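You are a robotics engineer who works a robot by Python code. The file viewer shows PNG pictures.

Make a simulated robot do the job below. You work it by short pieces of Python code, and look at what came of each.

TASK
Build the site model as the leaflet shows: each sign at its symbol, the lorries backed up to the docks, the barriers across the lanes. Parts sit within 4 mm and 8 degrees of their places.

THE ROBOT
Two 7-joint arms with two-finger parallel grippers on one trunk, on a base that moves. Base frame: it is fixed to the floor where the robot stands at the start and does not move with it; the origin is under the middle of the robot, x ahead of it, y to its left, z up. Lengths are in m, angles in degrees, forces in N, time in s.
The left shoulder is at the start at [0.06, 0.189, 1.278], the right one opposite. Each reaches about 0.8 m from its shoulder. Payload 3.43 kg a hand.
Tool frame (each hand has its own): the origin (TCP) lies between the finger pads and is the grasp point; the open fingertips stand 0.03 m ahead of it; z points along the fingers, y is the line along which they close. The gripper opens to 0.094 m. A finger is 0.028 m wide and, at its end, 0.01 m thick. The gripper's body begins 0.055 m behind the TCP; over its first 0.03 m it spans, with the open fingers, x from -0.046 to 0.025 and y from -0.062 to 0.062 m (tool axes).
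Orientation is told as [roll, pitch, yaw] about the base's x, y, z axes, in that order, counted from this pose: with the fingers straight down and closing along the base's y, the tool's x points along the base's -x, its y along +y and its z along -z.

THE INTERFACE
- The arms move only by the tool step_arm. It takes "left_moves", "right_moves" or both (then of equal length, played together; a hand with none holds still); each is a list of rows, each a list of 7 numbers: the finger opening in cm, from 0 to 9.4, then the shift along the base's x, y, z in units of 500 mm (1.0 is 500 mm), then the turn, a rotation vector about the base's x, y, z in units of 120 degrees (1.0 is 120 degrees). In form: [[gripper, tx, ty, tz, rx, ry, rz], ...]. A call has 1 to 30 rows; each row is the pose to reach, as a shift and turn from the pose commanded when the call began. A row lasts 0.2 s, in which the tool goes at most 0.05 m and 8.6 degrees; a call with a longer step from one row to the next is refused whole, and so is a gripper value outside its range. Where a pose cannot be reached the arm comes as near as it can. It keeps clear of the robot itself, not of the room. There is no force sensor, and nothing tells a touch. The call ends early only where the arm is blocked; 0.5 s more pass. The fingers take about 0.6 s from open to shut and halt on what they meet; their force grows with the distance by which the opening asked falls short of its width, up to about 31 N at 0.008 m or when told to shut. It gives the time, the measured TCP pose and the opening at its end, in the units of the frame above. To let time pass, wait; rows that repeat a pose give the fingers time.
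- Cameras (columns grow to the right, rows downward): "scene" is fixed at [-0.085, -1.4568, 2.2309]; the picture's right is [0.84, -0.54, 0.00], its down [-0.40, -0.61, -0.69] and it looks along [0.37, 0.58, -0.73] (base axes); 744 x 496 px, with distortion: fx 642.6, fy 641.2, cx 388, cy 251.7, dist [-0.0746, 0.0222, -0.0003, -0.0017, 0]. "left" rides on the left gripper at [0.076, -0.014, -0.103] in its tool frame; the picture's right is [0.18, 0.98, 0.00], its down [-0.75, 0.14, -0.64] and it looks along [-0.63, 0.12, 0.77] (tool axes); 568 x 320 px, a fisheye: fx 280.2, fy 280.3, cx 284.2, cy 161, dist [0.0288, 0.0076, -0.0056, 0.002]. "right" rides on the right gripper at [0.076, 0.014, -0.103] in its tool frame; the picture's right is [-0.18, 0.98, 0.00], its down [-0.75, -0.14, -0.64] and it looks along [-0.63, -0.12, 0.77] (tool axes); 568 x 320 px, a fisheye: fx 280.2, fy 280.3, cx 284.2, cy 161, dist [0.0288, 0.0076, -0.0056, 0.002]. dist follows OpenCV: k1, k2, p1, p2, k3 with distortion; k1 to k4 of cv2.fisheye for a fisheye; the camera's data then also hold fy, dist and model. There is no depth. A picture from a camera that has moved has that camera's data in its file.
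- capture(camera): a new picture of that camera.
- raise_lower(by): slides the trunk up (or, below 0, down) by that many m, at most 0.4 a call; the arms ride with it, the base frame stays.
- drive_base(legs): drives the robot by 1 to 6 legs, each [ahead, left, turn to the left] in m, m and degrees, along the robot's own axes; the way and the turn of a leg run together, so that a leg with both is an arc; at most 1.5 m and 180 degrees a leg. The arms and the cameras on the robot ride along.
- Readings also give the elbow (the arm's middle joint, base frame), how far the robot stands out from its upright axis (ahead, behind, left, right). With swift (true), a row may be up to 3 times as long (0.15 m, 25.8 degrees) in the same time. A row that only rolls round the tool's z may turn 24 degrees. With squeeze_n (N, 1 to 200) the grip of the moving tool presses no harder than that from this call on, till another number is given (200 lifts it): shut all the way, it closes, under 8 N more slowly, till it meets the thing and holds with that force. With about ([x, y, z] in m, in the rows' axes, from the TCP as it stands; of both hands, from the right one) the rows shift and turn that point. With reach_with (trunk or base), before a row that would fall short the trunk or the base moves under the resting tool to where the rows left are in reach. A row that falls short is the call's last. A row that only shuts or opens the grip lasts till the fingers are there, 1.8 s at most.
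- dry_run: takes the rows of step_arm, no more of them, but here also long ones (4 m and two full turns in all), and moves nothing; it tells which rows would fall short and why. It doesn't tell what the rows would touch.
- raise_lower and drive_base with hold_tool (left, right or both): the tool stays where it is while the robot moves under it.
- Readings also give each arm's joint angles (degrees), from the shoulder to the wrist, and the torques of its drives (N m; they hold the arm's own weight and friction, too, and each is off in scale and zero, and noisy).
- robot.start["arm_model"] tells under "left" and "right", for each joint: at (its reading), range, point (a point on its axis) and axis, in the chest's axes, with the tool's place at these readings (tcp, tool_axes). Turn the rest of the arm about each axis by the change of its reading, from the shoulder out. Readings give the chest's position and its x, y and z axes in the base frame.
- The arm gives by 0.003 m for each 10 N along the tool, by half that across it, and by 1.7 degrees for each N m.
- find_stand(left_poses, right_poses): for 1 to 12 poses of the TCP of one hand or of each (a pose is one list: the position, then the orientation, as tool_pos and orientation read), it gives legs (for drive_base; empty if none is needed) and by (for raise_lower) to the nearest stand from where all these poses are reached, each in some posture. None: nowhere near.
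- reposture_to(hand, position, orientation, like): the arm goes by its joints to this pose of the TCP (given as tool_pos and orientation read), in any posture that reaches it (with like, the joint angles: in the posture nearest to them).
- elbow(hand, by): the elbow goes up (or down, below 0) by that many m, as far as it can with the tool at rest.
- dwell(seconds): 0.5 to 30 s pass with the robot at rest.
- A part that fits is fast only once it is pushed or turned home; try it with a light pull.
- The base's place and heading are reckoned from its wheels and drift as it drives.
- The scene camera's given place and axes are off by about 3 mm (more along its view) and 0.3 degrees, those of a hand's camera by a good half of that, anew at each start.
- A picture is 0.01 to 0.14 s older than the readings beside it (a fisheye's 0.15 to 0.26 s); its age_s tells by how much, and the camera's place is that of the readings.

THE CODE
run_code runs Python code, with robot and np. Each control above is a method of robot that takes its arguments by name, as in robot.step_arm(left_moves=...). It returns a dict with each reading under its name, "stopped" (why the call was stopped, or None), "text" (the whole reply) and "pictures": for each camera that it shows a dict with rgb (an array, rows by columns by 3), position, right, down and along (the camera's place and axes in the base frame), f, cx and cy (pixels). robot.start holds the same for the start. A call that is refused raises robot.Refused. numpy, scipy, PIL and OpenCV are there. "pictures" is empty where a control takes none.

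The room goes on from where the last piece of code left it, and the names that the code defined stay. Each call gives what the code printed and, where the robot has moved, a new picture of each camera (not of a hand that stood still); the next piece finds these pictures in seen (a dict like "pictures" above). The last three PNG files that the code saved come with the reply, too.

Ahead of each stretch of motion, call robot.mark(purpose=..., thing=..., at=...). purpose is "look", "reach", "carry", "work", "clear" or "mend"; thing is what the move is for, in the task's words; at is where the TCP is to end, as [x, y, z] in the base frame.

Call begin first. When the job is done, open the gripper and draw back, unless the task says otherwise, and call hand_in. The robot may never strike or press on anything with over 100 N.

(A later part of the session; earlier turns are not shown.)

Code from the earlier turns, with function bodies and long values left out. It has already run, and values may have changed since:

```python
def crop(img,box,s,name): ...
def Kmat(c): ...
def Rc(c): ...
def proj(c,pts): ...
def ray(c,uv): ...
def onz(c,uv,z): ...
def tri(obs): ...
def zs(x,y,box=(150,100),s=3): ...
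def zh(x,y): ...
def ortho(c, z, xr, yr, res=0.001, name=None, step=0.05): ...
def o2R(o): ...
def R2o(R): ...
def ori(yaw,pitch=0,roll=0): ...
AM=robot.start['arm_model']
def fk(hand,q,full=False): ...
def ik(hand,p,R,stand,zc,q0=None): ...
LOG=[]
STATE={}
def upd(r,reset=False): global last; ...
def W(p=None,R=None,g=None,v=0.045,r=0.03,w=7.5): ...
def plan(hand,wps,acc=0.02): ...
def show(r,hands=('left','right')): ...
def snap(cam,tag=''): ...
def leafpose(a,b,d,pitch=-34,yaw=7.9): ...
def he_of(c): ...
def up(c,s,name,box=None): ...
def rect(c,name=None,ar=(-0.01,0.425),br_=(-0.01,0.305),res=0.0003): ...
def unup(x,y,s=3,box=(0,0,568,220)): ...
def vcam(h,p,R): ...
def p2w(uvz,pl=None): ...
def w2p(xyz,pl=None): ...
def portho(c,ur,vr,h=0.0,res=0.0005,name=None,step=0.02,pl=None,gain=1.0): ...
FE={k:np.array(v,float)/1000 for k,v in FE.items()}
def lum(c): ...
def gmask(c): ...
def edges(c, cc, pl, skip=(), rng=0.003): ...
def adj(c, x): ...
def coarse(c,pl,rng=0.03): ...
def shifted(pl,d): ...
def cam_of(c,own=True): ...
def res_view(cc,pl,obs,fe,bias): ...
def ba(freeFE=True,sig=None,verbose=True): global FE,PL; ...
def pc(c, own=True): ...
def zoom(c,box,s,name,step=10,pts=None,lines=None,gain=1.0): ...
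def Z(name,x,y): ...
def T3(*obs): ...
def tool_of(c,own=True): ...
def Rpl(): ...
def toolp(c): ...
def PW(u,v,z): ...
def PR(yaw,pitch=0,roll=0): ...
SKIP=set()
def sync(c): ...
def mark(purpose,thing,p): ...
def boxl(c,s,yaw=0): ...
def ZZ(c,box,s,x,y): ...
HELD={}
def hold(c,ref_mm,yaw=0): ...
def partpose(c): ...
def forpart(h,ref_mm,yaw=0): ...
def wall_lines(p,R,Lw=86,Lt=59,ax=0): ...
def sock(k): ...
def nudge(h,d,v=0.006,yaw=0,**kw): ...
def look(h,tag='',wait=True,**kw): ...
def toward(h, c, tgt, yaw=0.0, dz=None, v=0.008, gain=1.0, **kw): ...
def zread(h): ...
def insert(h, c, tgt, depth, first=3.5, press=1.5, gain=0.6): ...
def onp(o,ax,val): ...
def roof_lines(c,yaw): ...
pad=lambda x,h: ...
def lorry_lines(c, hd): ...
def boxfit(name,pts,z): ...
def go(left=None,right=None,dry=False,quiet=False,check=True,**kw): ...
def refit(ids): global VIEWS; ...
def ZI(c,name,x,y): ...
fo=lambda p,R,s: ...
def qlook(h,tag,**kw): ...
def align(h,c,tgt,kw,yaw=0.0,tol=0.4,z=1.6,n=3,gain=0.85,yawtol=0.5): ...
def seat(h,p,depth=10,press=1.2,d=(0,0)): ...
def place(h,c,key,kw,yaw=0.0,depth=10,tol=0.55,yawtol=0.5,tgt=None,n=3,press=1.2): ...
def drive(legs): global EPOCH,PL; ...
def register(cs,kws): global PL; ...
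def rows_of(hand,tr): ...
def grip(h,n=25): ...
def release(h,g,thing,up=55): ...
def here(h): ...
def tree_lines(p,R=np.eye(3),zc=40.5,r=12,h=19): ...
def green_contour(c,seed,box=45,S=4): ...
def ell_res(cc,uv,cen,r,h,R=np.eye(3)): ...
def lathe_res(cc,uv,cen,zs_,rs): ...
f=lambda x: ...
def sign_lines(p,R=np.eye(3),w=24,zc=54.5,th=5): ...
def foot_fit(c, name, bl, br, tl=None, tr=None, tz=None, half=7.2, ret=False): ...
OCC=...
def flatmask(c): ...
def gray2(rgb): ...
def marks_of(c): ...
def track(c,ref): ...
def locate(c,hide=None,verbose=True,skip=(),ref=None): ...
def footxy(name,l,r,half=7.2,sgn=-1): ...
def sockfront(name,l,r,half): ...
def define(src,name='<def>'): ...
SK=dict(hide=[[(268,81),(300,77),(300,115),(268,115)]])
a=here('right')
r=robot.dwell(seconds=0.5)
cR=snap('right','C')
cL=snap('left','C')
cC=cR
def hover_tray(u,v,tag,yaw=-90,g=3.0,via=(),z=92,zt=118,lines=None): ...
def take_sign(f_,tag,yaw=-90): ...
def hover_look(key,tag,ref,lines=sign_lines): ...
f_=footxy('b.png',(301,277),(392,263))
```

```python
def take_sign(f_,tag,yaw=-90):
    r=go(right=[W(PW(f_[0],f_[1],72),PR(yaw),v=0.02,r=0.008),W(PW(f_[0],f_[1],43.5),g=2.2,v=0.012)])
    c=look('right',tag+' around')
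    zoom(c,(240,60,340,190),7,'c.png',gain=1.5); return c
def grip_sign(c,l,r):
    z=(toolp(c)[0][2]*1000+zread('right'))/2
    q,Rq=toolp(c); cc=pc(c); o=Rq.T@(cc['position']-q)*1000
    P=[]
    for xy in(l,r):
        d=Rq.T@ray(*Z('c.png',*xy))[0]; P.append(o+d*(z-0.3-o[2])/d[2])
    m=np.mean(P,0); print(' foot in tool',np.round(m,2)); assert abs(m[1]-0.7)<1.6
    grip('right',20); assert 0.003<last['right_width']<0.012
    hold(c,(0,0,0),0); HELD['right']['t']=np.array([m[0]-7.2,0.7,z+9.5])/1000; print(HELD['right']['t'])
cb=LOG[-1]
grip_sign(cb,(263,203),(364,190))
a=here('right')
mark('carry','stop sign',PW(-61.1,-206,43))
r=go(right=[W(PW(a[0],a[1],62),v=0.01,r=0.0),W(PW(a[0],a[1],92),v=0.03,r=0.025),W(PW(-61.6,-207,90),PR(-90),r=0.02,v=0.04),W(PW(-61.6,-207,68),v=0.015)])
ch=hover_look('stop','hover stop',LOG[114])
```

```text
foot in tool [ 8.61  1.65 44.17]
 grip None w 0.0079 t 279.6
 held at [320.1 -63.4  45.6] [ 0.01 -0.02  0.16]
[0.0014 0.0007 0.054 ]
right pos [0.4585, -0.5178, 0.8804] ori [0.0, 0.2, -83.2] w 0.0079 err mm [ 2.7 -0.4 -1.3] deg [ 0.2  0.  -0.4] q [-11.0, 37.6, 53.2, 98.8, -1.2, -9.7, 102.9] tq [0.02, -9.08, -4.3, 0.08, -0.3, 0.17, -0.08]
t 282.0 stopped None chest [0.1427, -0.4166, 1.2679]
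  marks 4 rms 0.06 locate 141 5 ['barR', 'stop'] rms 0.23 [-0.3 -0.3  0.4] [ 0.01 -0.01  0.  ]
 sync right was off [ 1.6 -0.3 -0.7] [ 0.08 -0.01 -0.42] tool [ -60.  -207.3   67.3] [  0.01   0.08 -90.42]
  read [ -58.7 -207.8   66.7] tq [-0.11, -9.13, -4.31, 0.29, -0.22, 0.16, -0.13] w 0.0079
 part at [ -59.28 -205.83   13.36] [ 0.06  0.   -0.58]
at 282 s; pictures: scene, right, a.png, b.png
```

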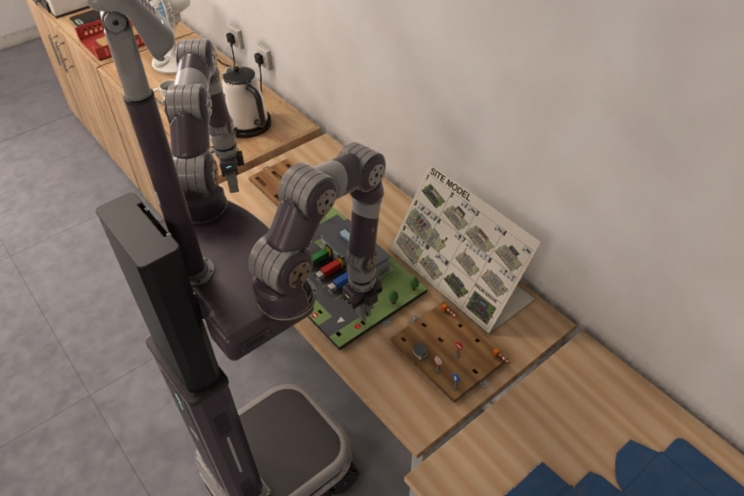

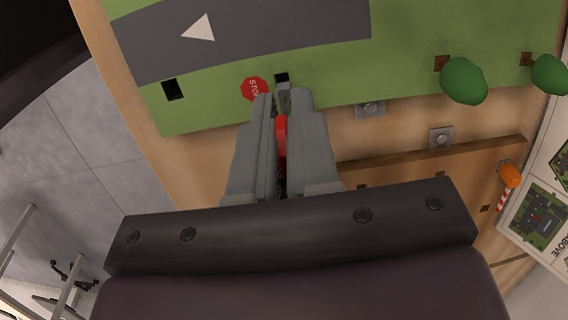

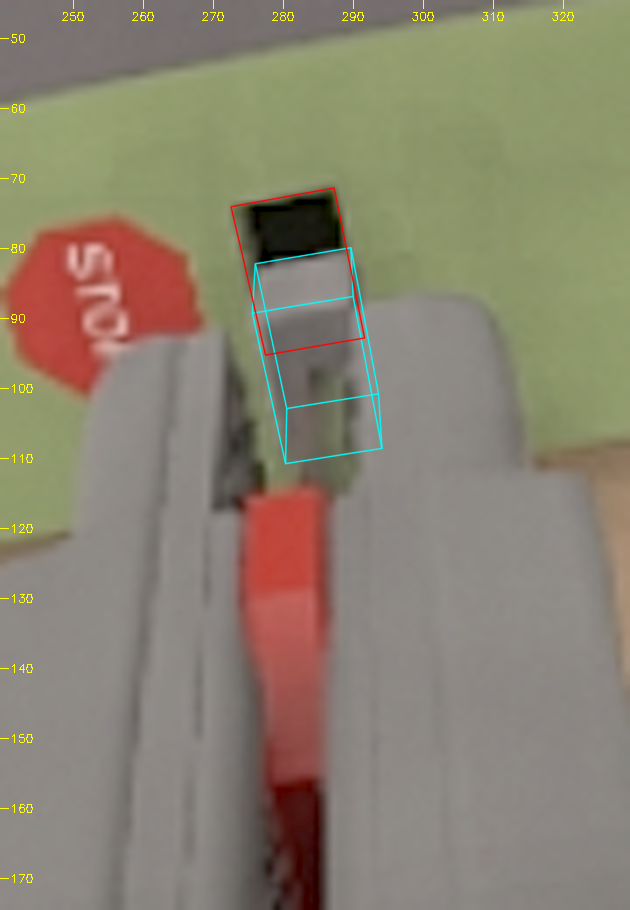

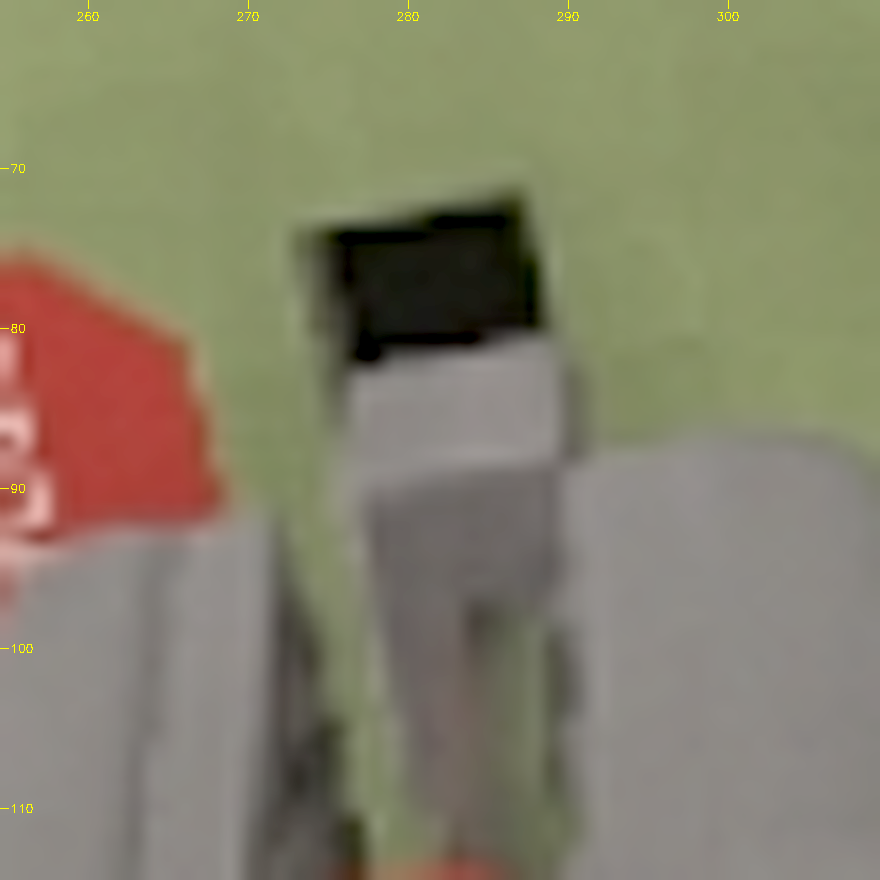

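```python
a,b=sockfront('b.png',(293,228),(523,188),7.8)
t=foot_fit(ch,'b.png',(348,368),(568,332),(346,495),(568,460))
assert abs((a[0]+b[0])/2+61.1)<0.6 and abs((a[1]+b[1])/2+198.2)<0.6
HELD['right']['t']=t; partpose(ch)
K2=dict(SK,ref=ch,skip=['stop'])
c,p=place('right',ch,'stop',K2,yaw=0,yawtol=1.5,tol=0.65,press=1.0)
zoom(c,(240,55,330,185),7,'a.png',gain=1.6,lines=sock('stop'))
```

```text
socket front [ -65.63 -198.07] [ -56.29 -198.14] width 9.3
 tool-frame corners [[8.36, -3.29, 53.97], [8.3, 5.06, 53.97], [7.8, -3.24, 43.97], [7.71, 4.77, 43.97]]
 t [ 0.84  0.82 53.97] was [ 1.41  0.7  53.97]
 part at [ -59.16 -206.39   13.36] [ 0.06  0.   -0.58]
 move [ -1.64   0.32 -11.36] 0.0
  marks 5 rms 0.08 [142] part [ -61.06 -206.75    1.92] [-0.02  0.13 -0.61] edges 4 rms 0.27 tq [-0.42, -9.02, -4.33, 0.41, -0.26, 0.1]
 move [-0.02  0.63  0.  ] 0.0
  marks 4 rms 0.06 [143] part [ -62.15 -206.17    1.52] [ 0.13 -0.03 -0.64] edges 4 rms 0.21 tq [-0.07, -9.38, -3.93, 0.46, -0.24, 0.12]
 move [0.91 0.14 0.  ] 0.0
  marks 4 rms 0.06 [144] part [ -62.17 -206.17    1.53] [ 0.13 -0.03 -0.64] edges 4 rms 0.22 tq [-0.21, -9.36, -4.14, 0.28, -0.22, 0.13]
 went -3.6 of -4.3 [0.17, -8.68, -4.38, 0.05, -0.31, 0.14, -0.09]
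 total -10.2 of -11.5 [-1.1, -7.23, -3.11, -0.35, -0.36, -0.12, -0.16]
  marks 4 rms 0.05 [145] part [ -61.22 -205.69   -9.67] [-0.15 -0.04 -0.53] edges 4 rms 0.26 tq [-0.87, -7.78, -3.27, -0.06, -0.37, 0.01]
at 287 s; pictures: scene, right, a.png
```

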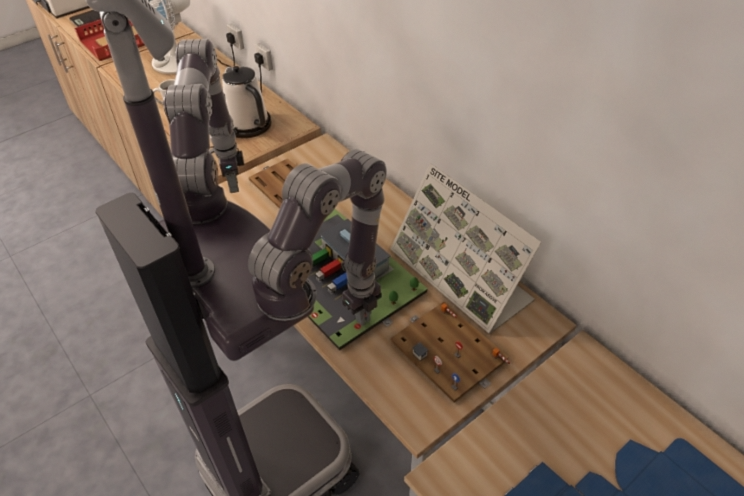

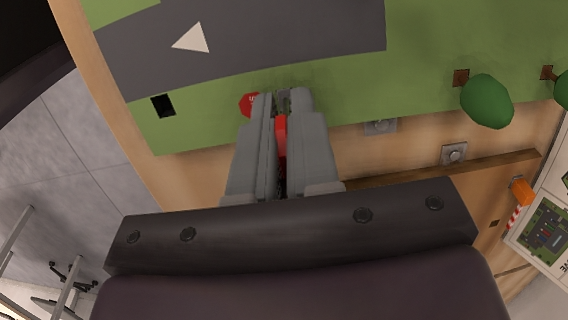

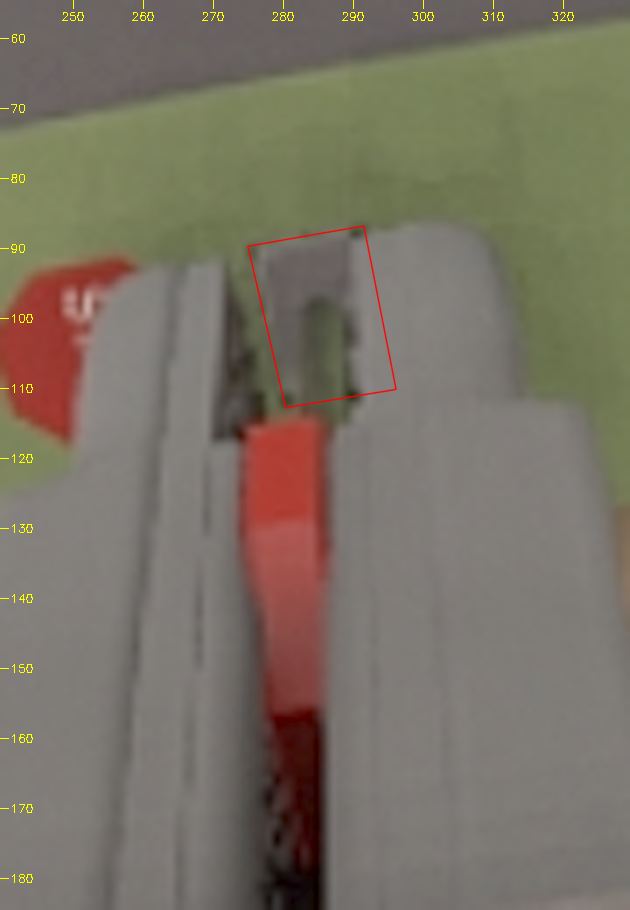

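```python
SKIP.add('stop'); OCC.append(((-61.1,-206,30),(10,28,62)))
def up_via(z=116):
    a=here('right'); return [W(PW(a[0],a[1],min(70,z-20)),v=0.02,r=0),W(PW(a[0],a[1],z),v=0.035,r=0.018)]
release('right',2.4,'stop sign')
mark('reach','speed limit sign',PW(-10,-451,44))
cb=hover_tray(-10,-451,'speed hover',via=up_via(),zt=114)
```

```text
released 0.0241
right pos [0.5366, -0.7507, 0.9012] ori [-0.1, 0.2, -82.6] w 0.0301 err mm [-1.   2.3 -4.5] deg [0.2 0.1 0.2] q [34.1, 59.0, 10.1, 107.7, 2.7, 3.3, 53.4] tq [-0.09, -12.56, -5.36, -0.76, -0.3, 0.08, -0.16]
t 291.8 stopped None chest [0.1429, -0.4163, 1.2674]
 sync right was off [ 0.   3.3 -4. ] [-0.01  0.02  0.12] tool [ -10.  -447.7   88. ] [ -0.02  -0.01 -89.88]
  read [ -10.8 -449.6   87.8] tq [-0.1, -12.35, -5.39, -0.55, -0.28, 0.13, -0.1] w 0.0301
at 292 s; pictures: scene, right, b.png
```

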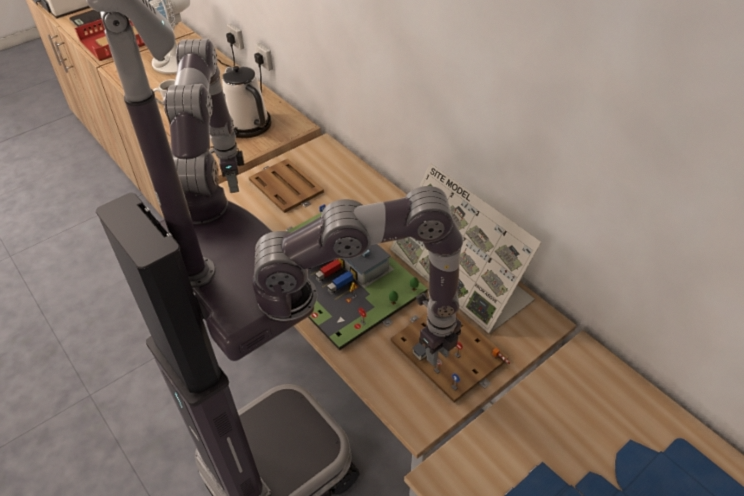

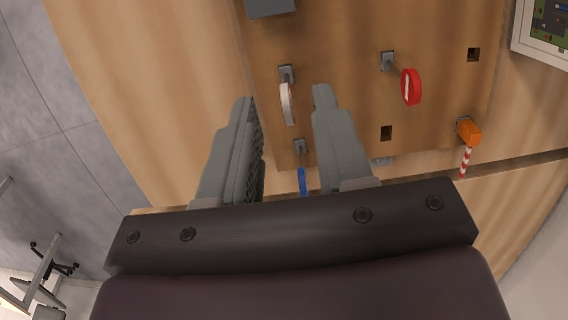

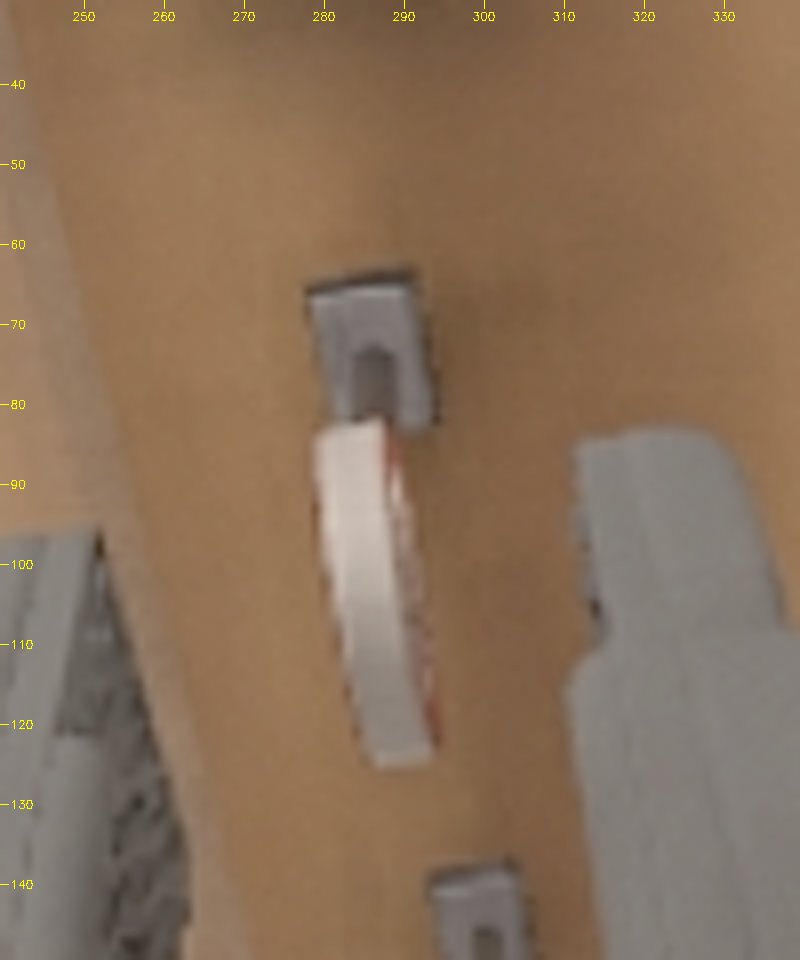

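```python
f_=footxy('b.png',(313,298),(407,285))
cb=take_sign(f_+[-0.4,0.5],'speed')
a=here('right')
wp=[W(PW(a[0],a[1],62),v=0.01,r=0.0),W(PW(a[0],a[1],130),v=0.035,r=0.03),W(PW(-45,-120,132),r=0.08,v=0.04),W(PW(-62,207,126),PR(-90),r=0.025,v=0.04),W(PW(-62,207,68),v=0.015)]
r=go(right=wp,dry=True)
```

```text
foot front [ -12.92 -442.07] [  -4.53 -442.35] centre [  -8.7 -449.4]
right pos [0.5388, -0.7521, 0.858] ori [-0.2, 0.2, -82.6] w 0.0223 err mm [ 0.5 -1.3  0.8] deg [0.2 0.2 0.2] q [34.0, 66.5, 10.8, 101.4, 1.4, 1.7, 54.8] tq [-0.27, -12.34, -5.54, -0.68, -0.29, 0.12, -0.12]
t 294.1 stopped None chest [0.1429, -0.4167, 1.2674]
 sync right was off [-0.3 -1.3  1.1] [0.12 0.42 0.07] tool [  -9.5 -450.2   44.6] [ -0.42   0.12 -89.93]
  read [  -8.8 -450.2   44.3] tq [0.1, -12.41, -5.27, -0.43, -0.27, 0.18, -0.18] w 0.0223
25 rows: every row is in reach
at 295 s; pictures: scene, right, c.png
```

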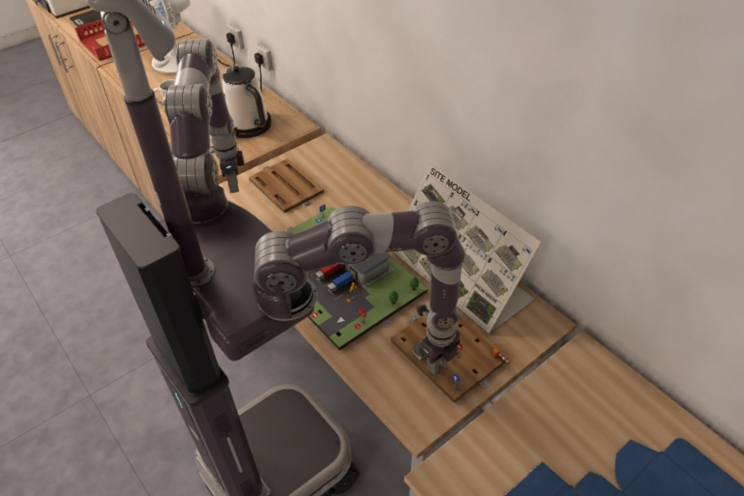

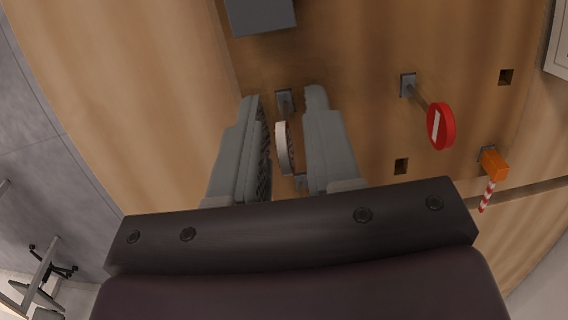

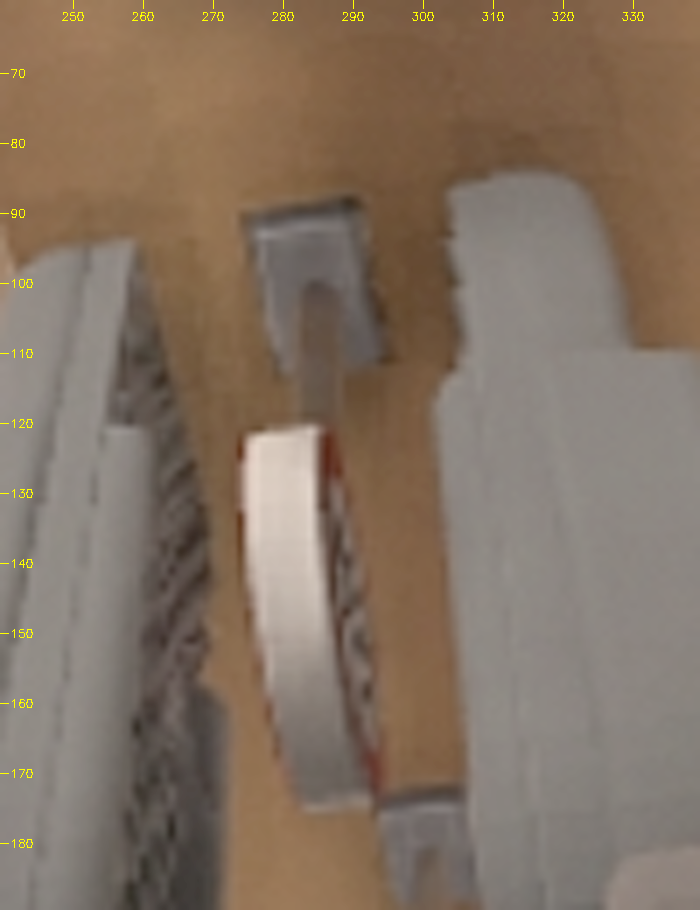

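```python
grip_sign(cb,(250,228),(352,214))
mark('carry','speed limit sign',PW(-61.3,208.2,43))
r=go(right=wp)
ch=hover_look('speed','hover speed',cC)
```

```text
foot in tool [ 6.62  0.25 44.16]
 grip None w 0.0079 t 295.7
 held at [450.1  10.4  45.4] [-0.42 -0.12  0.07]
[-0.0006  0.0007  0.054 ]
right pos [0.4034, -0.1054, 0.8797] ori [0.0, 0.0, -82.7] w 0.0079 err mm [-0.   1.3 -2. ] deg [0.  0.  0.1] q [-62.5, 85.6, -4.3, 58.7, 0.0, 39.7, 152.7] tq [-0.1, -16.33, -8.47, -3.69, -0.24, 0.11, -0.08]
t 301.9 stopped None chest [0.1423, -0.4153, 1.2691]
  marks 1 rms 0.15 locate 148 4 ['barL'] rms 0.05 [-0.2  0.3 -0. ] [-0.01 -0.01 -0.01]
 sync right was off [ 0.2  2.2 -1.8] [-0.16  0.02  0.16] tool [-61.8 209.2  66.2] [ -0.02  -0.16 -89.84]
  read [-61.9 208.3  66. ] tq [-0.11, -15.96, -8.76, -3.68, -0.25, 0.19, -0.14] w 0.0079
 part at [-61.09 208.49  12.23] [-0.28 -0.39  0.08]
at 302 s; pictures: scene, right, a.png, b.png
```

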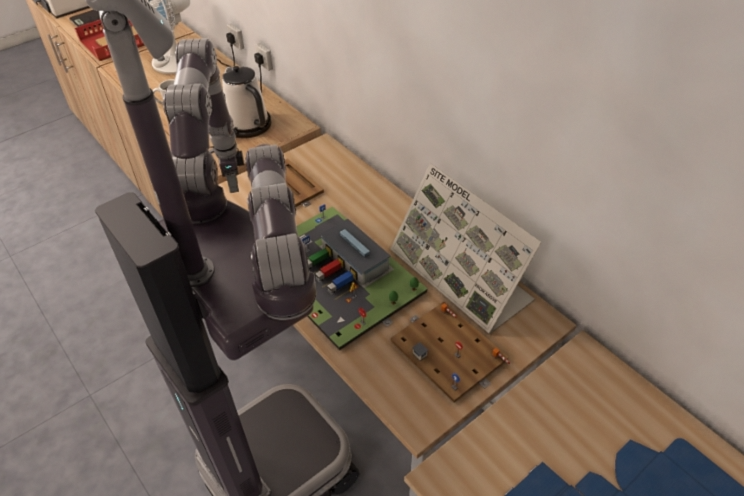

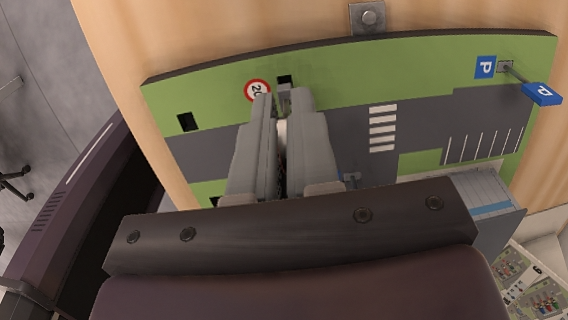

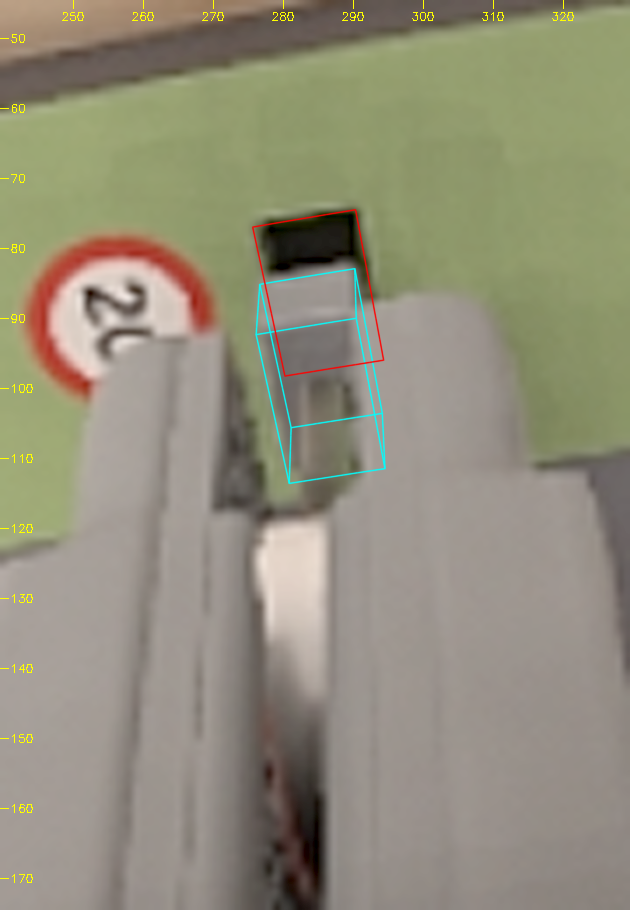

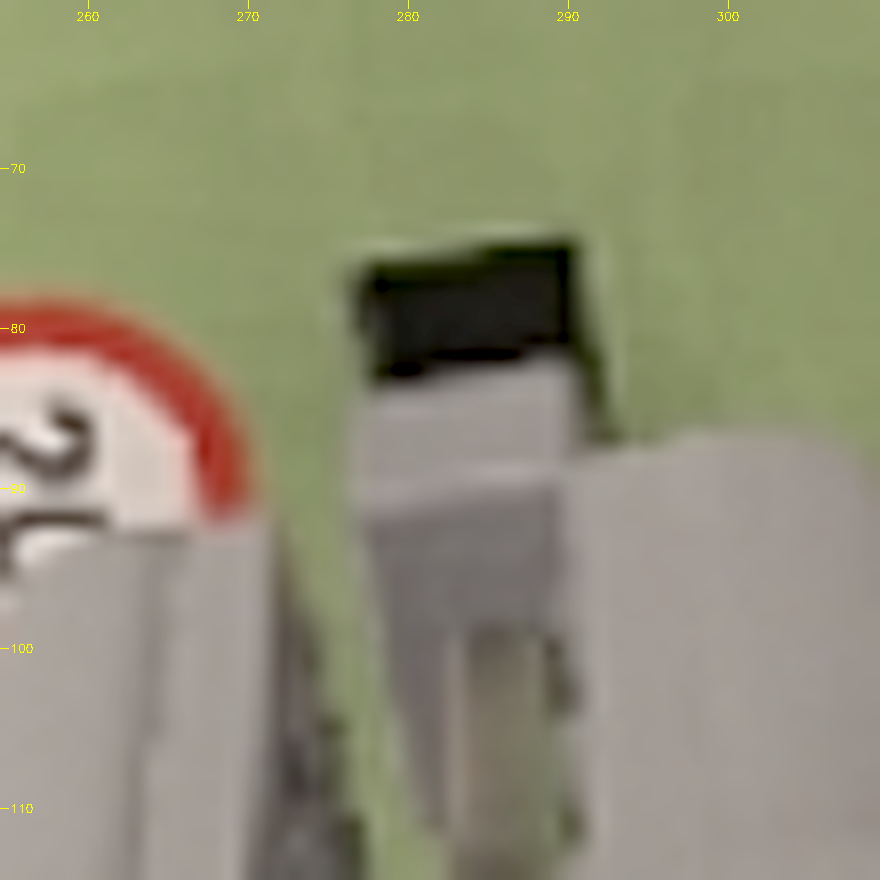

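```python
locate(ch,ref=LOG[79],**SK); sync(ch)
a,b=sockfront('b.png',(342,265),(578,232),7.8)
t=foot_fit(ch,'b.png',(355,394),(576,354),(350,514),(572,478))
assert abs((a[0]+b[0])/2+61.3)<0.6 and abs((a[1]+b[1])/2-216.0)<0.6
HELD['right']['t']=t; partpose(ch)
K2=dict(SK,ref=ch,skip=['speed'])
c,p=place('right',ch,'speed',K2,yaw=0,yawtol=1.5,tol=0.8,press=1.0)
zoom(c,(240,55,330,185),7,'a.png',gain=1.6,lines=sock('speed'))
```

```text
marks 15 rms 0.11 locate 148 4 ['barL'] rms 0.08 [-0.4  0.5  0.1] [-0.02 -0.01  0.15]
 sync right was off [-0.2 -0.2  0.1] [-0.02 -0.1  -0.13] tool [-61.9 209.   66.2] [  0.07  -0.19 -89.97]
 socket front [-65.84 216.39] [-56.34 216.07] width 9.5
 tool-frame corners [[7.26, -3.25, 53.96], [7.37, 5.2, 53.96], [7.03, -3.25, 43.96], [6.99, 4.79, 43.96]]
 t [-0.04  0.87 53.96] was [-0.58  0.7  53.96]
 part at [-60.99 208.8   12.28] [-0.3  -0.49 -0.04]
 move [ -0.3   -0.49 -10.28] 0.0
  marks 25 rms 0.13 [149] part [-61.69 207.78   3.48] [-0.23 -0.51 -0.03] edges 4 rms 0.12 tq [-0.09, -16.24, -8.38, -3.66, -0.24, 0.08]
 went -0.7 of -6.3 [-0.25, -11.74, -6.19, -3.03, -0.23, -0.56, -0.1]
 NOT IN
  marks 25 rms 0.09 [150] part [-61.74 207.67   1.39] [-0.52 -0.5  -0.05] edges 4 rms 0.18 tq [-0.35, -12.22, -6.27, -2.8, -0.17, -0.47]
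at 305 s; pictures: scene, right, a.png
```

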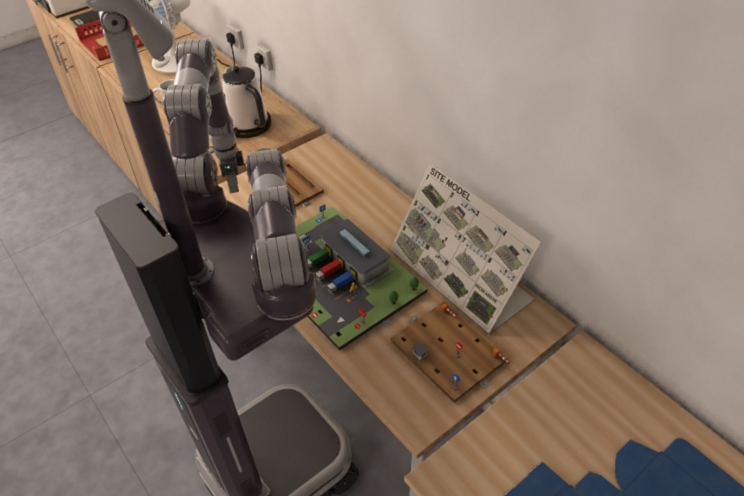

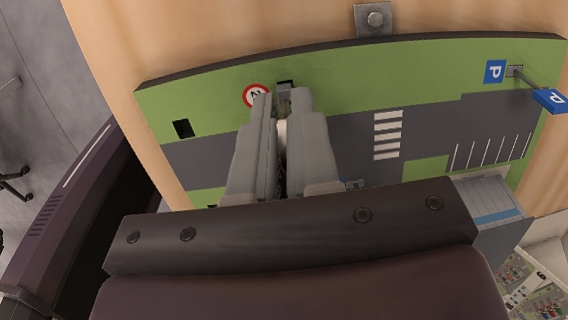

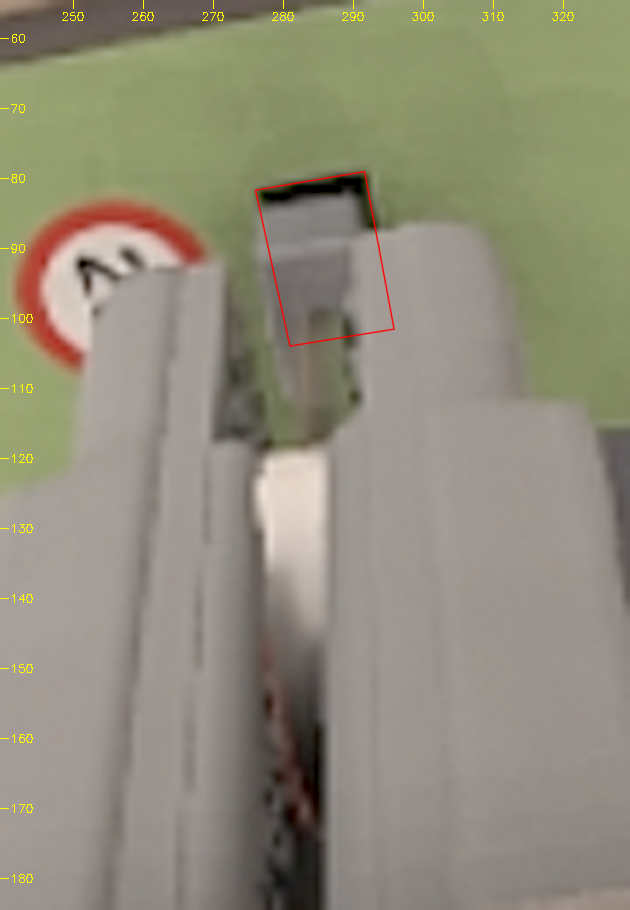

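```python
mark('mend','speed limit sign',PW(-61.3,208.2,44))
HELD['right']['t']=HELD['right']['t']+[-0.0005,0,0.0012]
s=STATE['right']; D=lambda d:s['p']+Rpl()@np.array(d,float)/1000
go(right=[W(D((0.1,0.3,2.8)),v=0.004,r=0),W(D((0.6,1.6,2.6)),v=0.001,r=0),W(D((0.6,1.6,1.0)),v=0.002)],quiet=True)
c,p=qlook('right','fix speed',**K2)
zoom(c,(240,55,330,185),7,'a.png',gain=1.6,lines=sock('speed'))
```

```text
marks 25 rms 0.11 [151] part [-61.45 208.96  -2.92] [-0.4  -0.48 -0.09] edges 4 rms 0.10 tq [-0.5, -16.39, -8.96, -4.36, -0.14, -0.09]
at 306 s; pictures: scene, right, a.png
```

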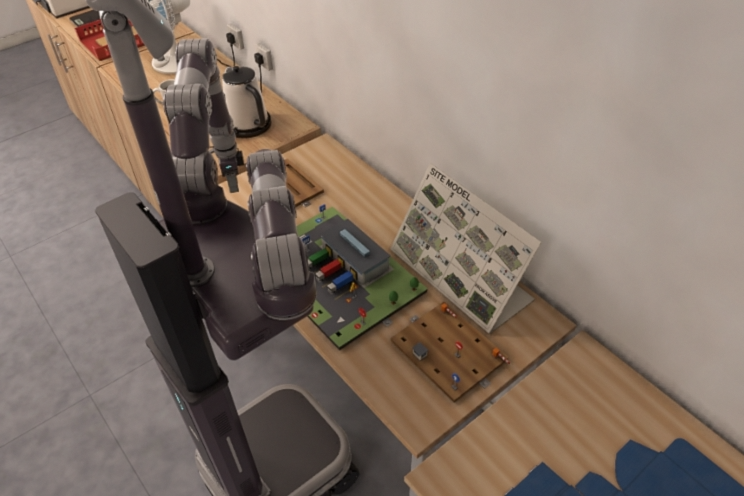

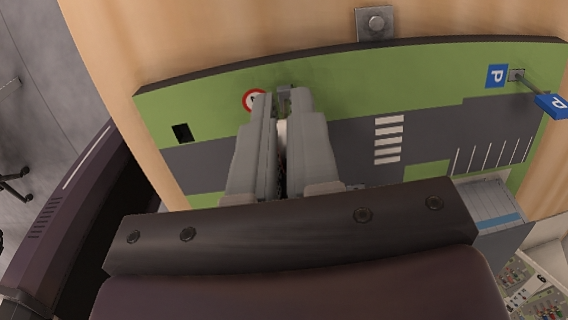

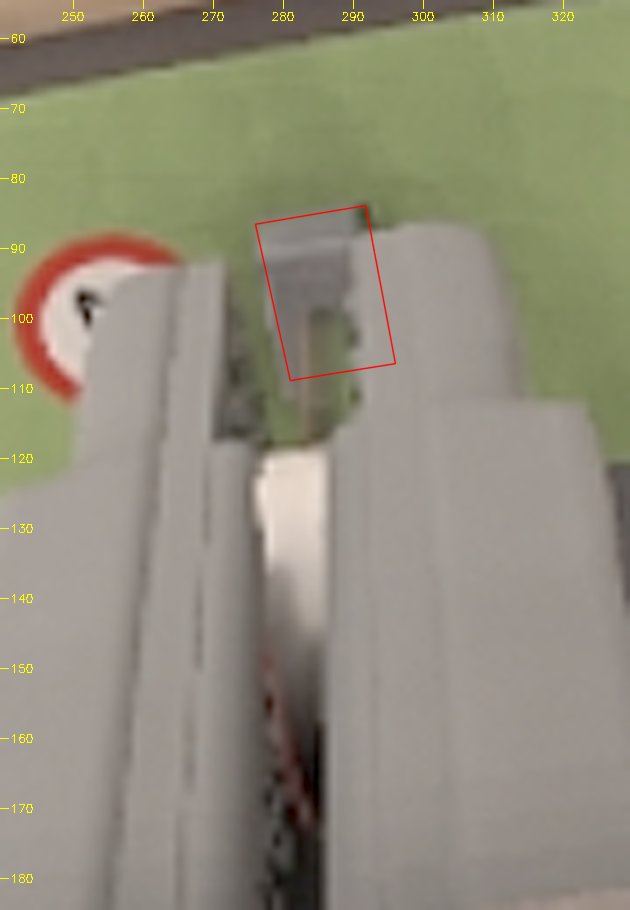

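```python
mark('carry','speed limit sign',PW(-61.3,208.2,45))
seat('right',p,press=1.2,d=(0.1,-0.3))
c,p=qlook('right','seat speed',**K2)
zoom(c,(240,55,330,185),7,'a.png',gain=1.6,lines=sock('speed'))
```

```text
marks 23 rms 0.10 [152] part [-61.48 208.94  -9.63] [-0.17 -0.56 -0.03] edges 4 rms 0.11 tq [-0.2, -14.66, -7.27, -3.09, -0.13, 0.17]
at 308 s; pictures: scene, right, a.png
```

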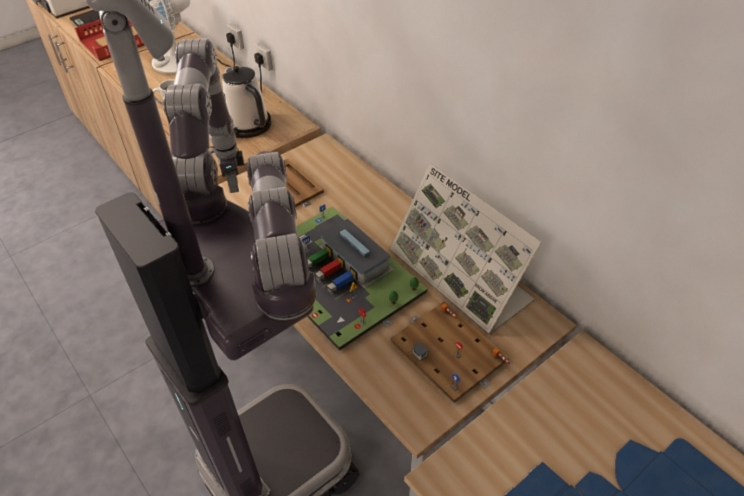

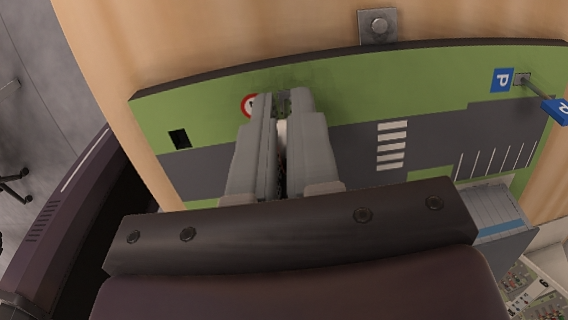

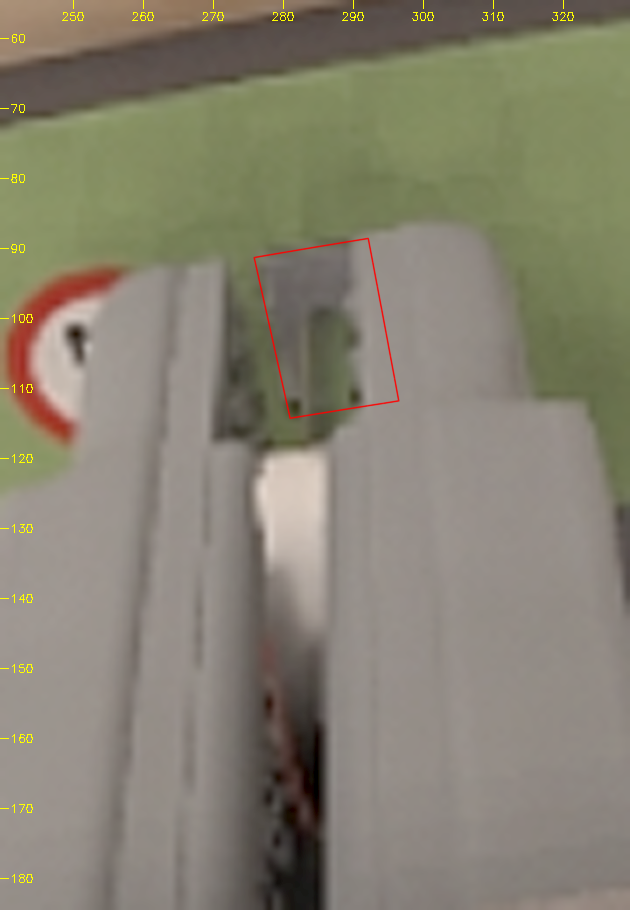

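```python
SKIP.add('speed'); OCC.append(((-61.3,208.2,30),(10,28,62)))
release('right',2.4,'speed limit sign')
mark('reach','no-entry sign',PW(65.5,-450.5,44))
cb=hover_tray(65.5,-450.5,'noentry hover',via=up_via(120),zt=118,z=94)
```

```text
released 0.0241
right pos [0.613, -0.7425, 0.9074] ori [0.0, 0.1, -82.8] w 0.0302 err mm [ 0.5  0.5 -0.3] deg [ 0.1  0.  -0. ] q [28.3, 62.1, 9.2, 91.9, 0.7, 16.8, 61.3] tq [-0.17, -13.47, -6.9, -2.1, -0.26, 0.08, -0.11]
t 314.1 stopped None chest [0.1426, -0.4163, 1.2683]
 sync right was off [ 1.5 -0.5 -0. ] [ 0.02 -0.07  0.14] tool [  67. -451.   94.] [  0.07   0.02 -89.86]
  read [  66.1 -450.1   93.7] tq [-0.34, -13.72, -6.63, -2.05, -0.22, 0.15, -0.18] w 0.0302
at 315 s; pictures: scene, right, b.png
```

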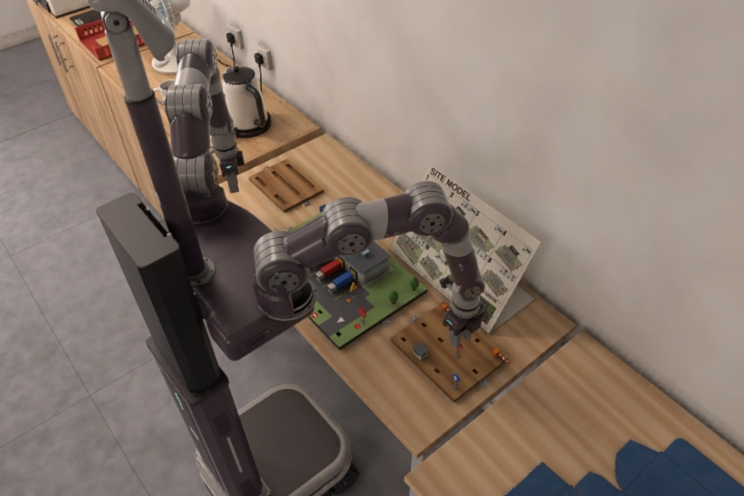

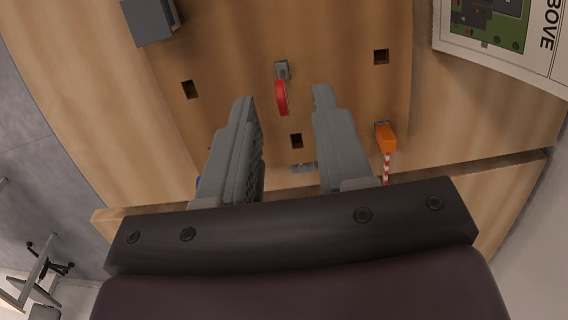

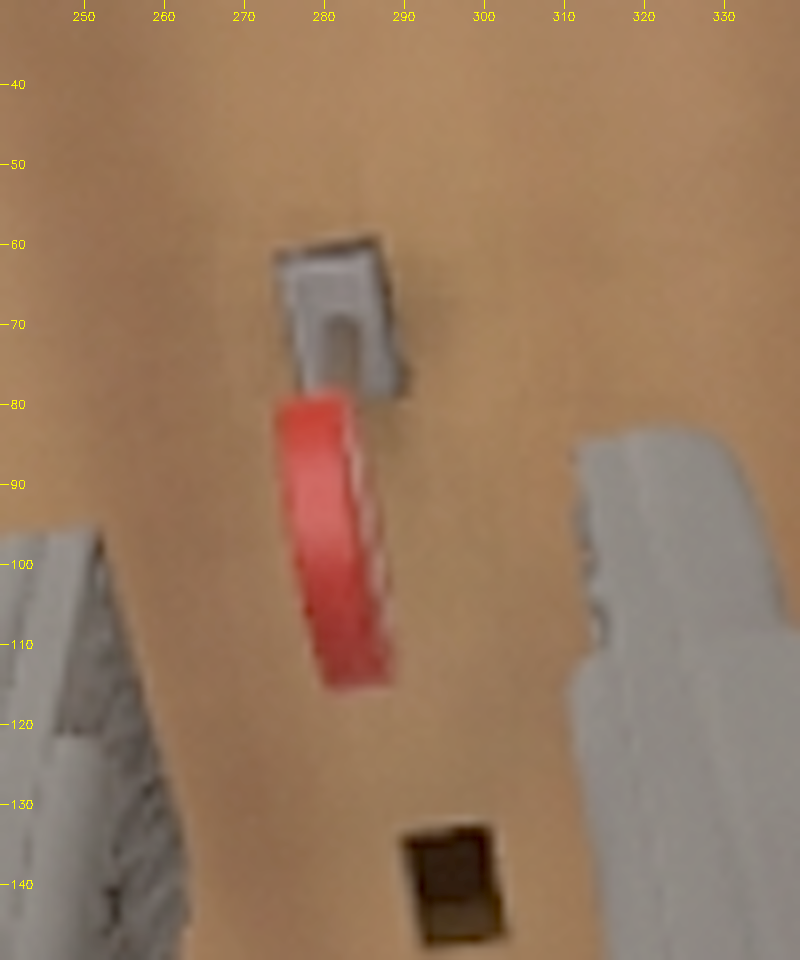

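```python
f_=footxy('b.png',(281,266),(373,253))
cb=take_sign(f_+[-0.5,0],'noentry')
a=here('right')
wp=[W(PW(a[0],a[1],62),v=0.01,r=0.0),W(PW(a[0],a[1],128),v=0.035,r=0.03),W(PW(-55,-215,130),r=0.05,v=0.04),W(PW(-129.8,-100,122),PR(-90),r=0.025,v=0.032),W(PW(-129.8,-100,69),v=0.015)]
r=go(right=wp,dry=True)
```

```text
foot front [  61.43 -443.9 ] [  69.84 -444.19] centre [  65.6 -451.2]
right pos [0.6135, -0.7449, 0.8562] ori [-0.3, 0.2, -82.7] w 0.0223 err mm [ 1.3 -1.1 -1. ] deg [0.2 0.3 0.1] q [28.5, 70.6, 9.7, 84.7, 0.4, 15.2, 61.3] tq [0.47, -14.23, -6.29, -1.43, -0.17, 0.11, -0.23]
t 315.8 stopped None chest [0.1429, -0.4164, 1.2683]
 sync right was off [ 1.8 -1.2  0.2] [0.23 0.29 0.01] tool [  67.  -452.5   43.7] [ -0.29   0.23 -89.99]
  read [  66.1 -452.4   42.8] tq [0.24, -14.05, -6.53, -1.44, -0.23, 0.14, -0.12] w 0.0223
19 rows: every row is in reach
at 316 s; pictures: scene, right, c.png
```

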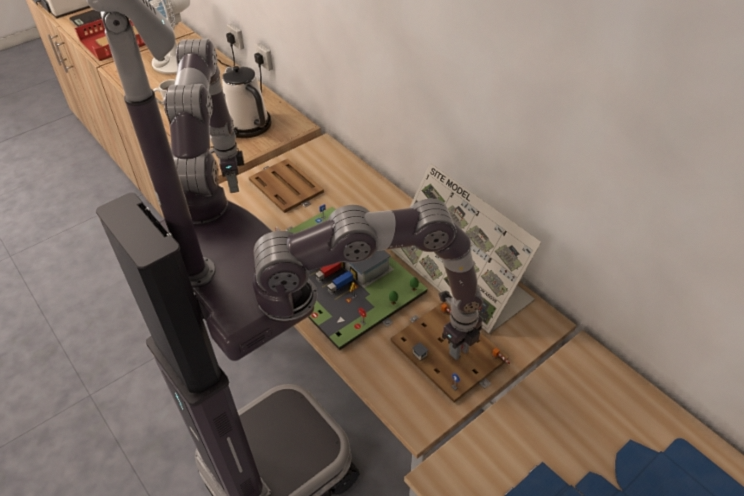

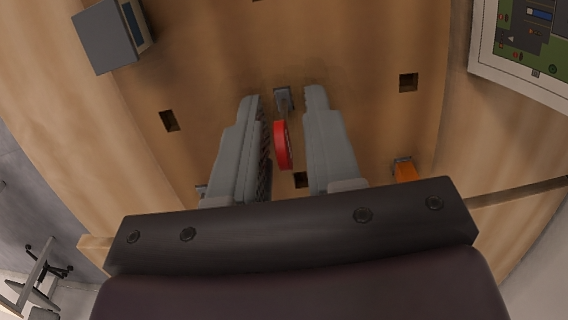

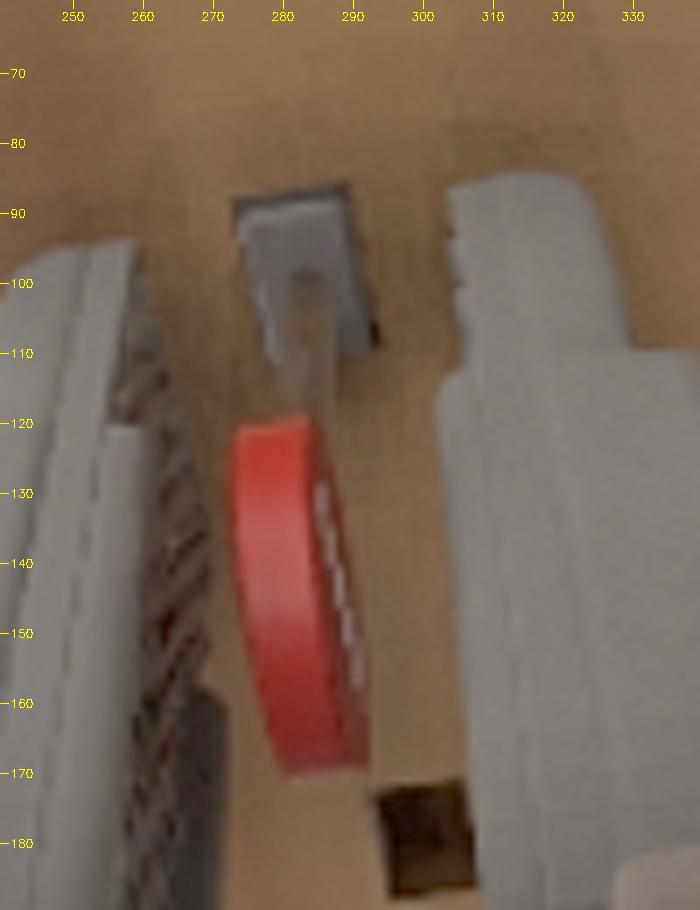

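```python
def grip_sign(c,l,r,dz=0.8,half=7.2,wr=(0.003,0.012),n=20,gpre=1.6):
    z=(toolp(c)[0][2]*1000+zread('right'))/2+dz
    q,Rq=toolp(c); cc=pc(c); o=Rq.T@(cc['position']-q)*1000
    P=[]
    for xy in(l,r):
        d=Rq.T@ray(*Z('c.png',*xy))[0]; P.append(o+d*(z-0.3-o[2])/d[2])
    m=np.mean(P,0); print(' foot in tool',np.round(m,2)); e=m[1]-0.7; assert abs(e)<3
    if abs(e)>0.9:
        d=STATE['right']['R']@np.array([0,e*0.9/1000,0]); sh=list(map(float,d/0.5))
        r=robot.step_arm(right_moves=[[gpre]+sh+[0,0,0],[gpre]+sh+[0,0,0],[0]+sh+[0,0,0]],squeeze_n=n); upd(r); STATE['right'].update(g=0.0,p=STATE['right']['p']+d); print(' grip',r['stopped'],r['right_width'])
    else: grip('right',n)
    assert wr[0]<last['right_width']<wr[1]
    HELD['right']=dict(t=np.array([m[0]-half,0.7,z+9.5])/1000,R=ori(-90).T); print(HELD['right']['t'])
grip_sign(cb,(238,213),(341,199))
a=here('right')
wp[0]=W(PW(a[0],a[1],62),v=0.01,r=0.0); wp[1]=W(PW(a[0],a[1],128),v=0.035,r=0.03)
mark('carry','no-entry sign',PW(-129.2,-99,44))
r=go(right=wp)
ch=hover_look('noentry','hover noentry',cC)
```

```text
foot in tool [ 8.31 -0.38 43.77]
 grip None 0.0078
[0.0011 0.0007 0.0536]
right pos [0.3739, -0.4205, 0.8804] ori [0.1, -0.2, -82.7] w 0.0077 err mm [-0.8 -0.7 -2.3] deg [-0.2 -0.1  0.1] q [-42.7, 50.7, 33.2, 115.0, 0.8, -19.1, 132.2] tq [0.38, -9.65, -3.66, 1.03, -0.23, 0.2, -0.18]
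t 322.4 stopped None chest [0.1417, -0.4155, 1.2692]
 sync right was off [ 0.8  0.2 -2. ] [-0.24 -0.17 -0.01] tool [-129.   -99.8   67. ] [  0.17  -0.24 -90.01]
  read [-130.2 -100.3   66.8] tq [0.11, -9.82, -3.51, 1.19, -0.23, 0.14, -0.16] w 0.0077
 part at [-128.15  -98.94   13.44] [-0.24 -0.17 -0.01]
at 323 s; pictures: scene, right, a.png, b.png
```

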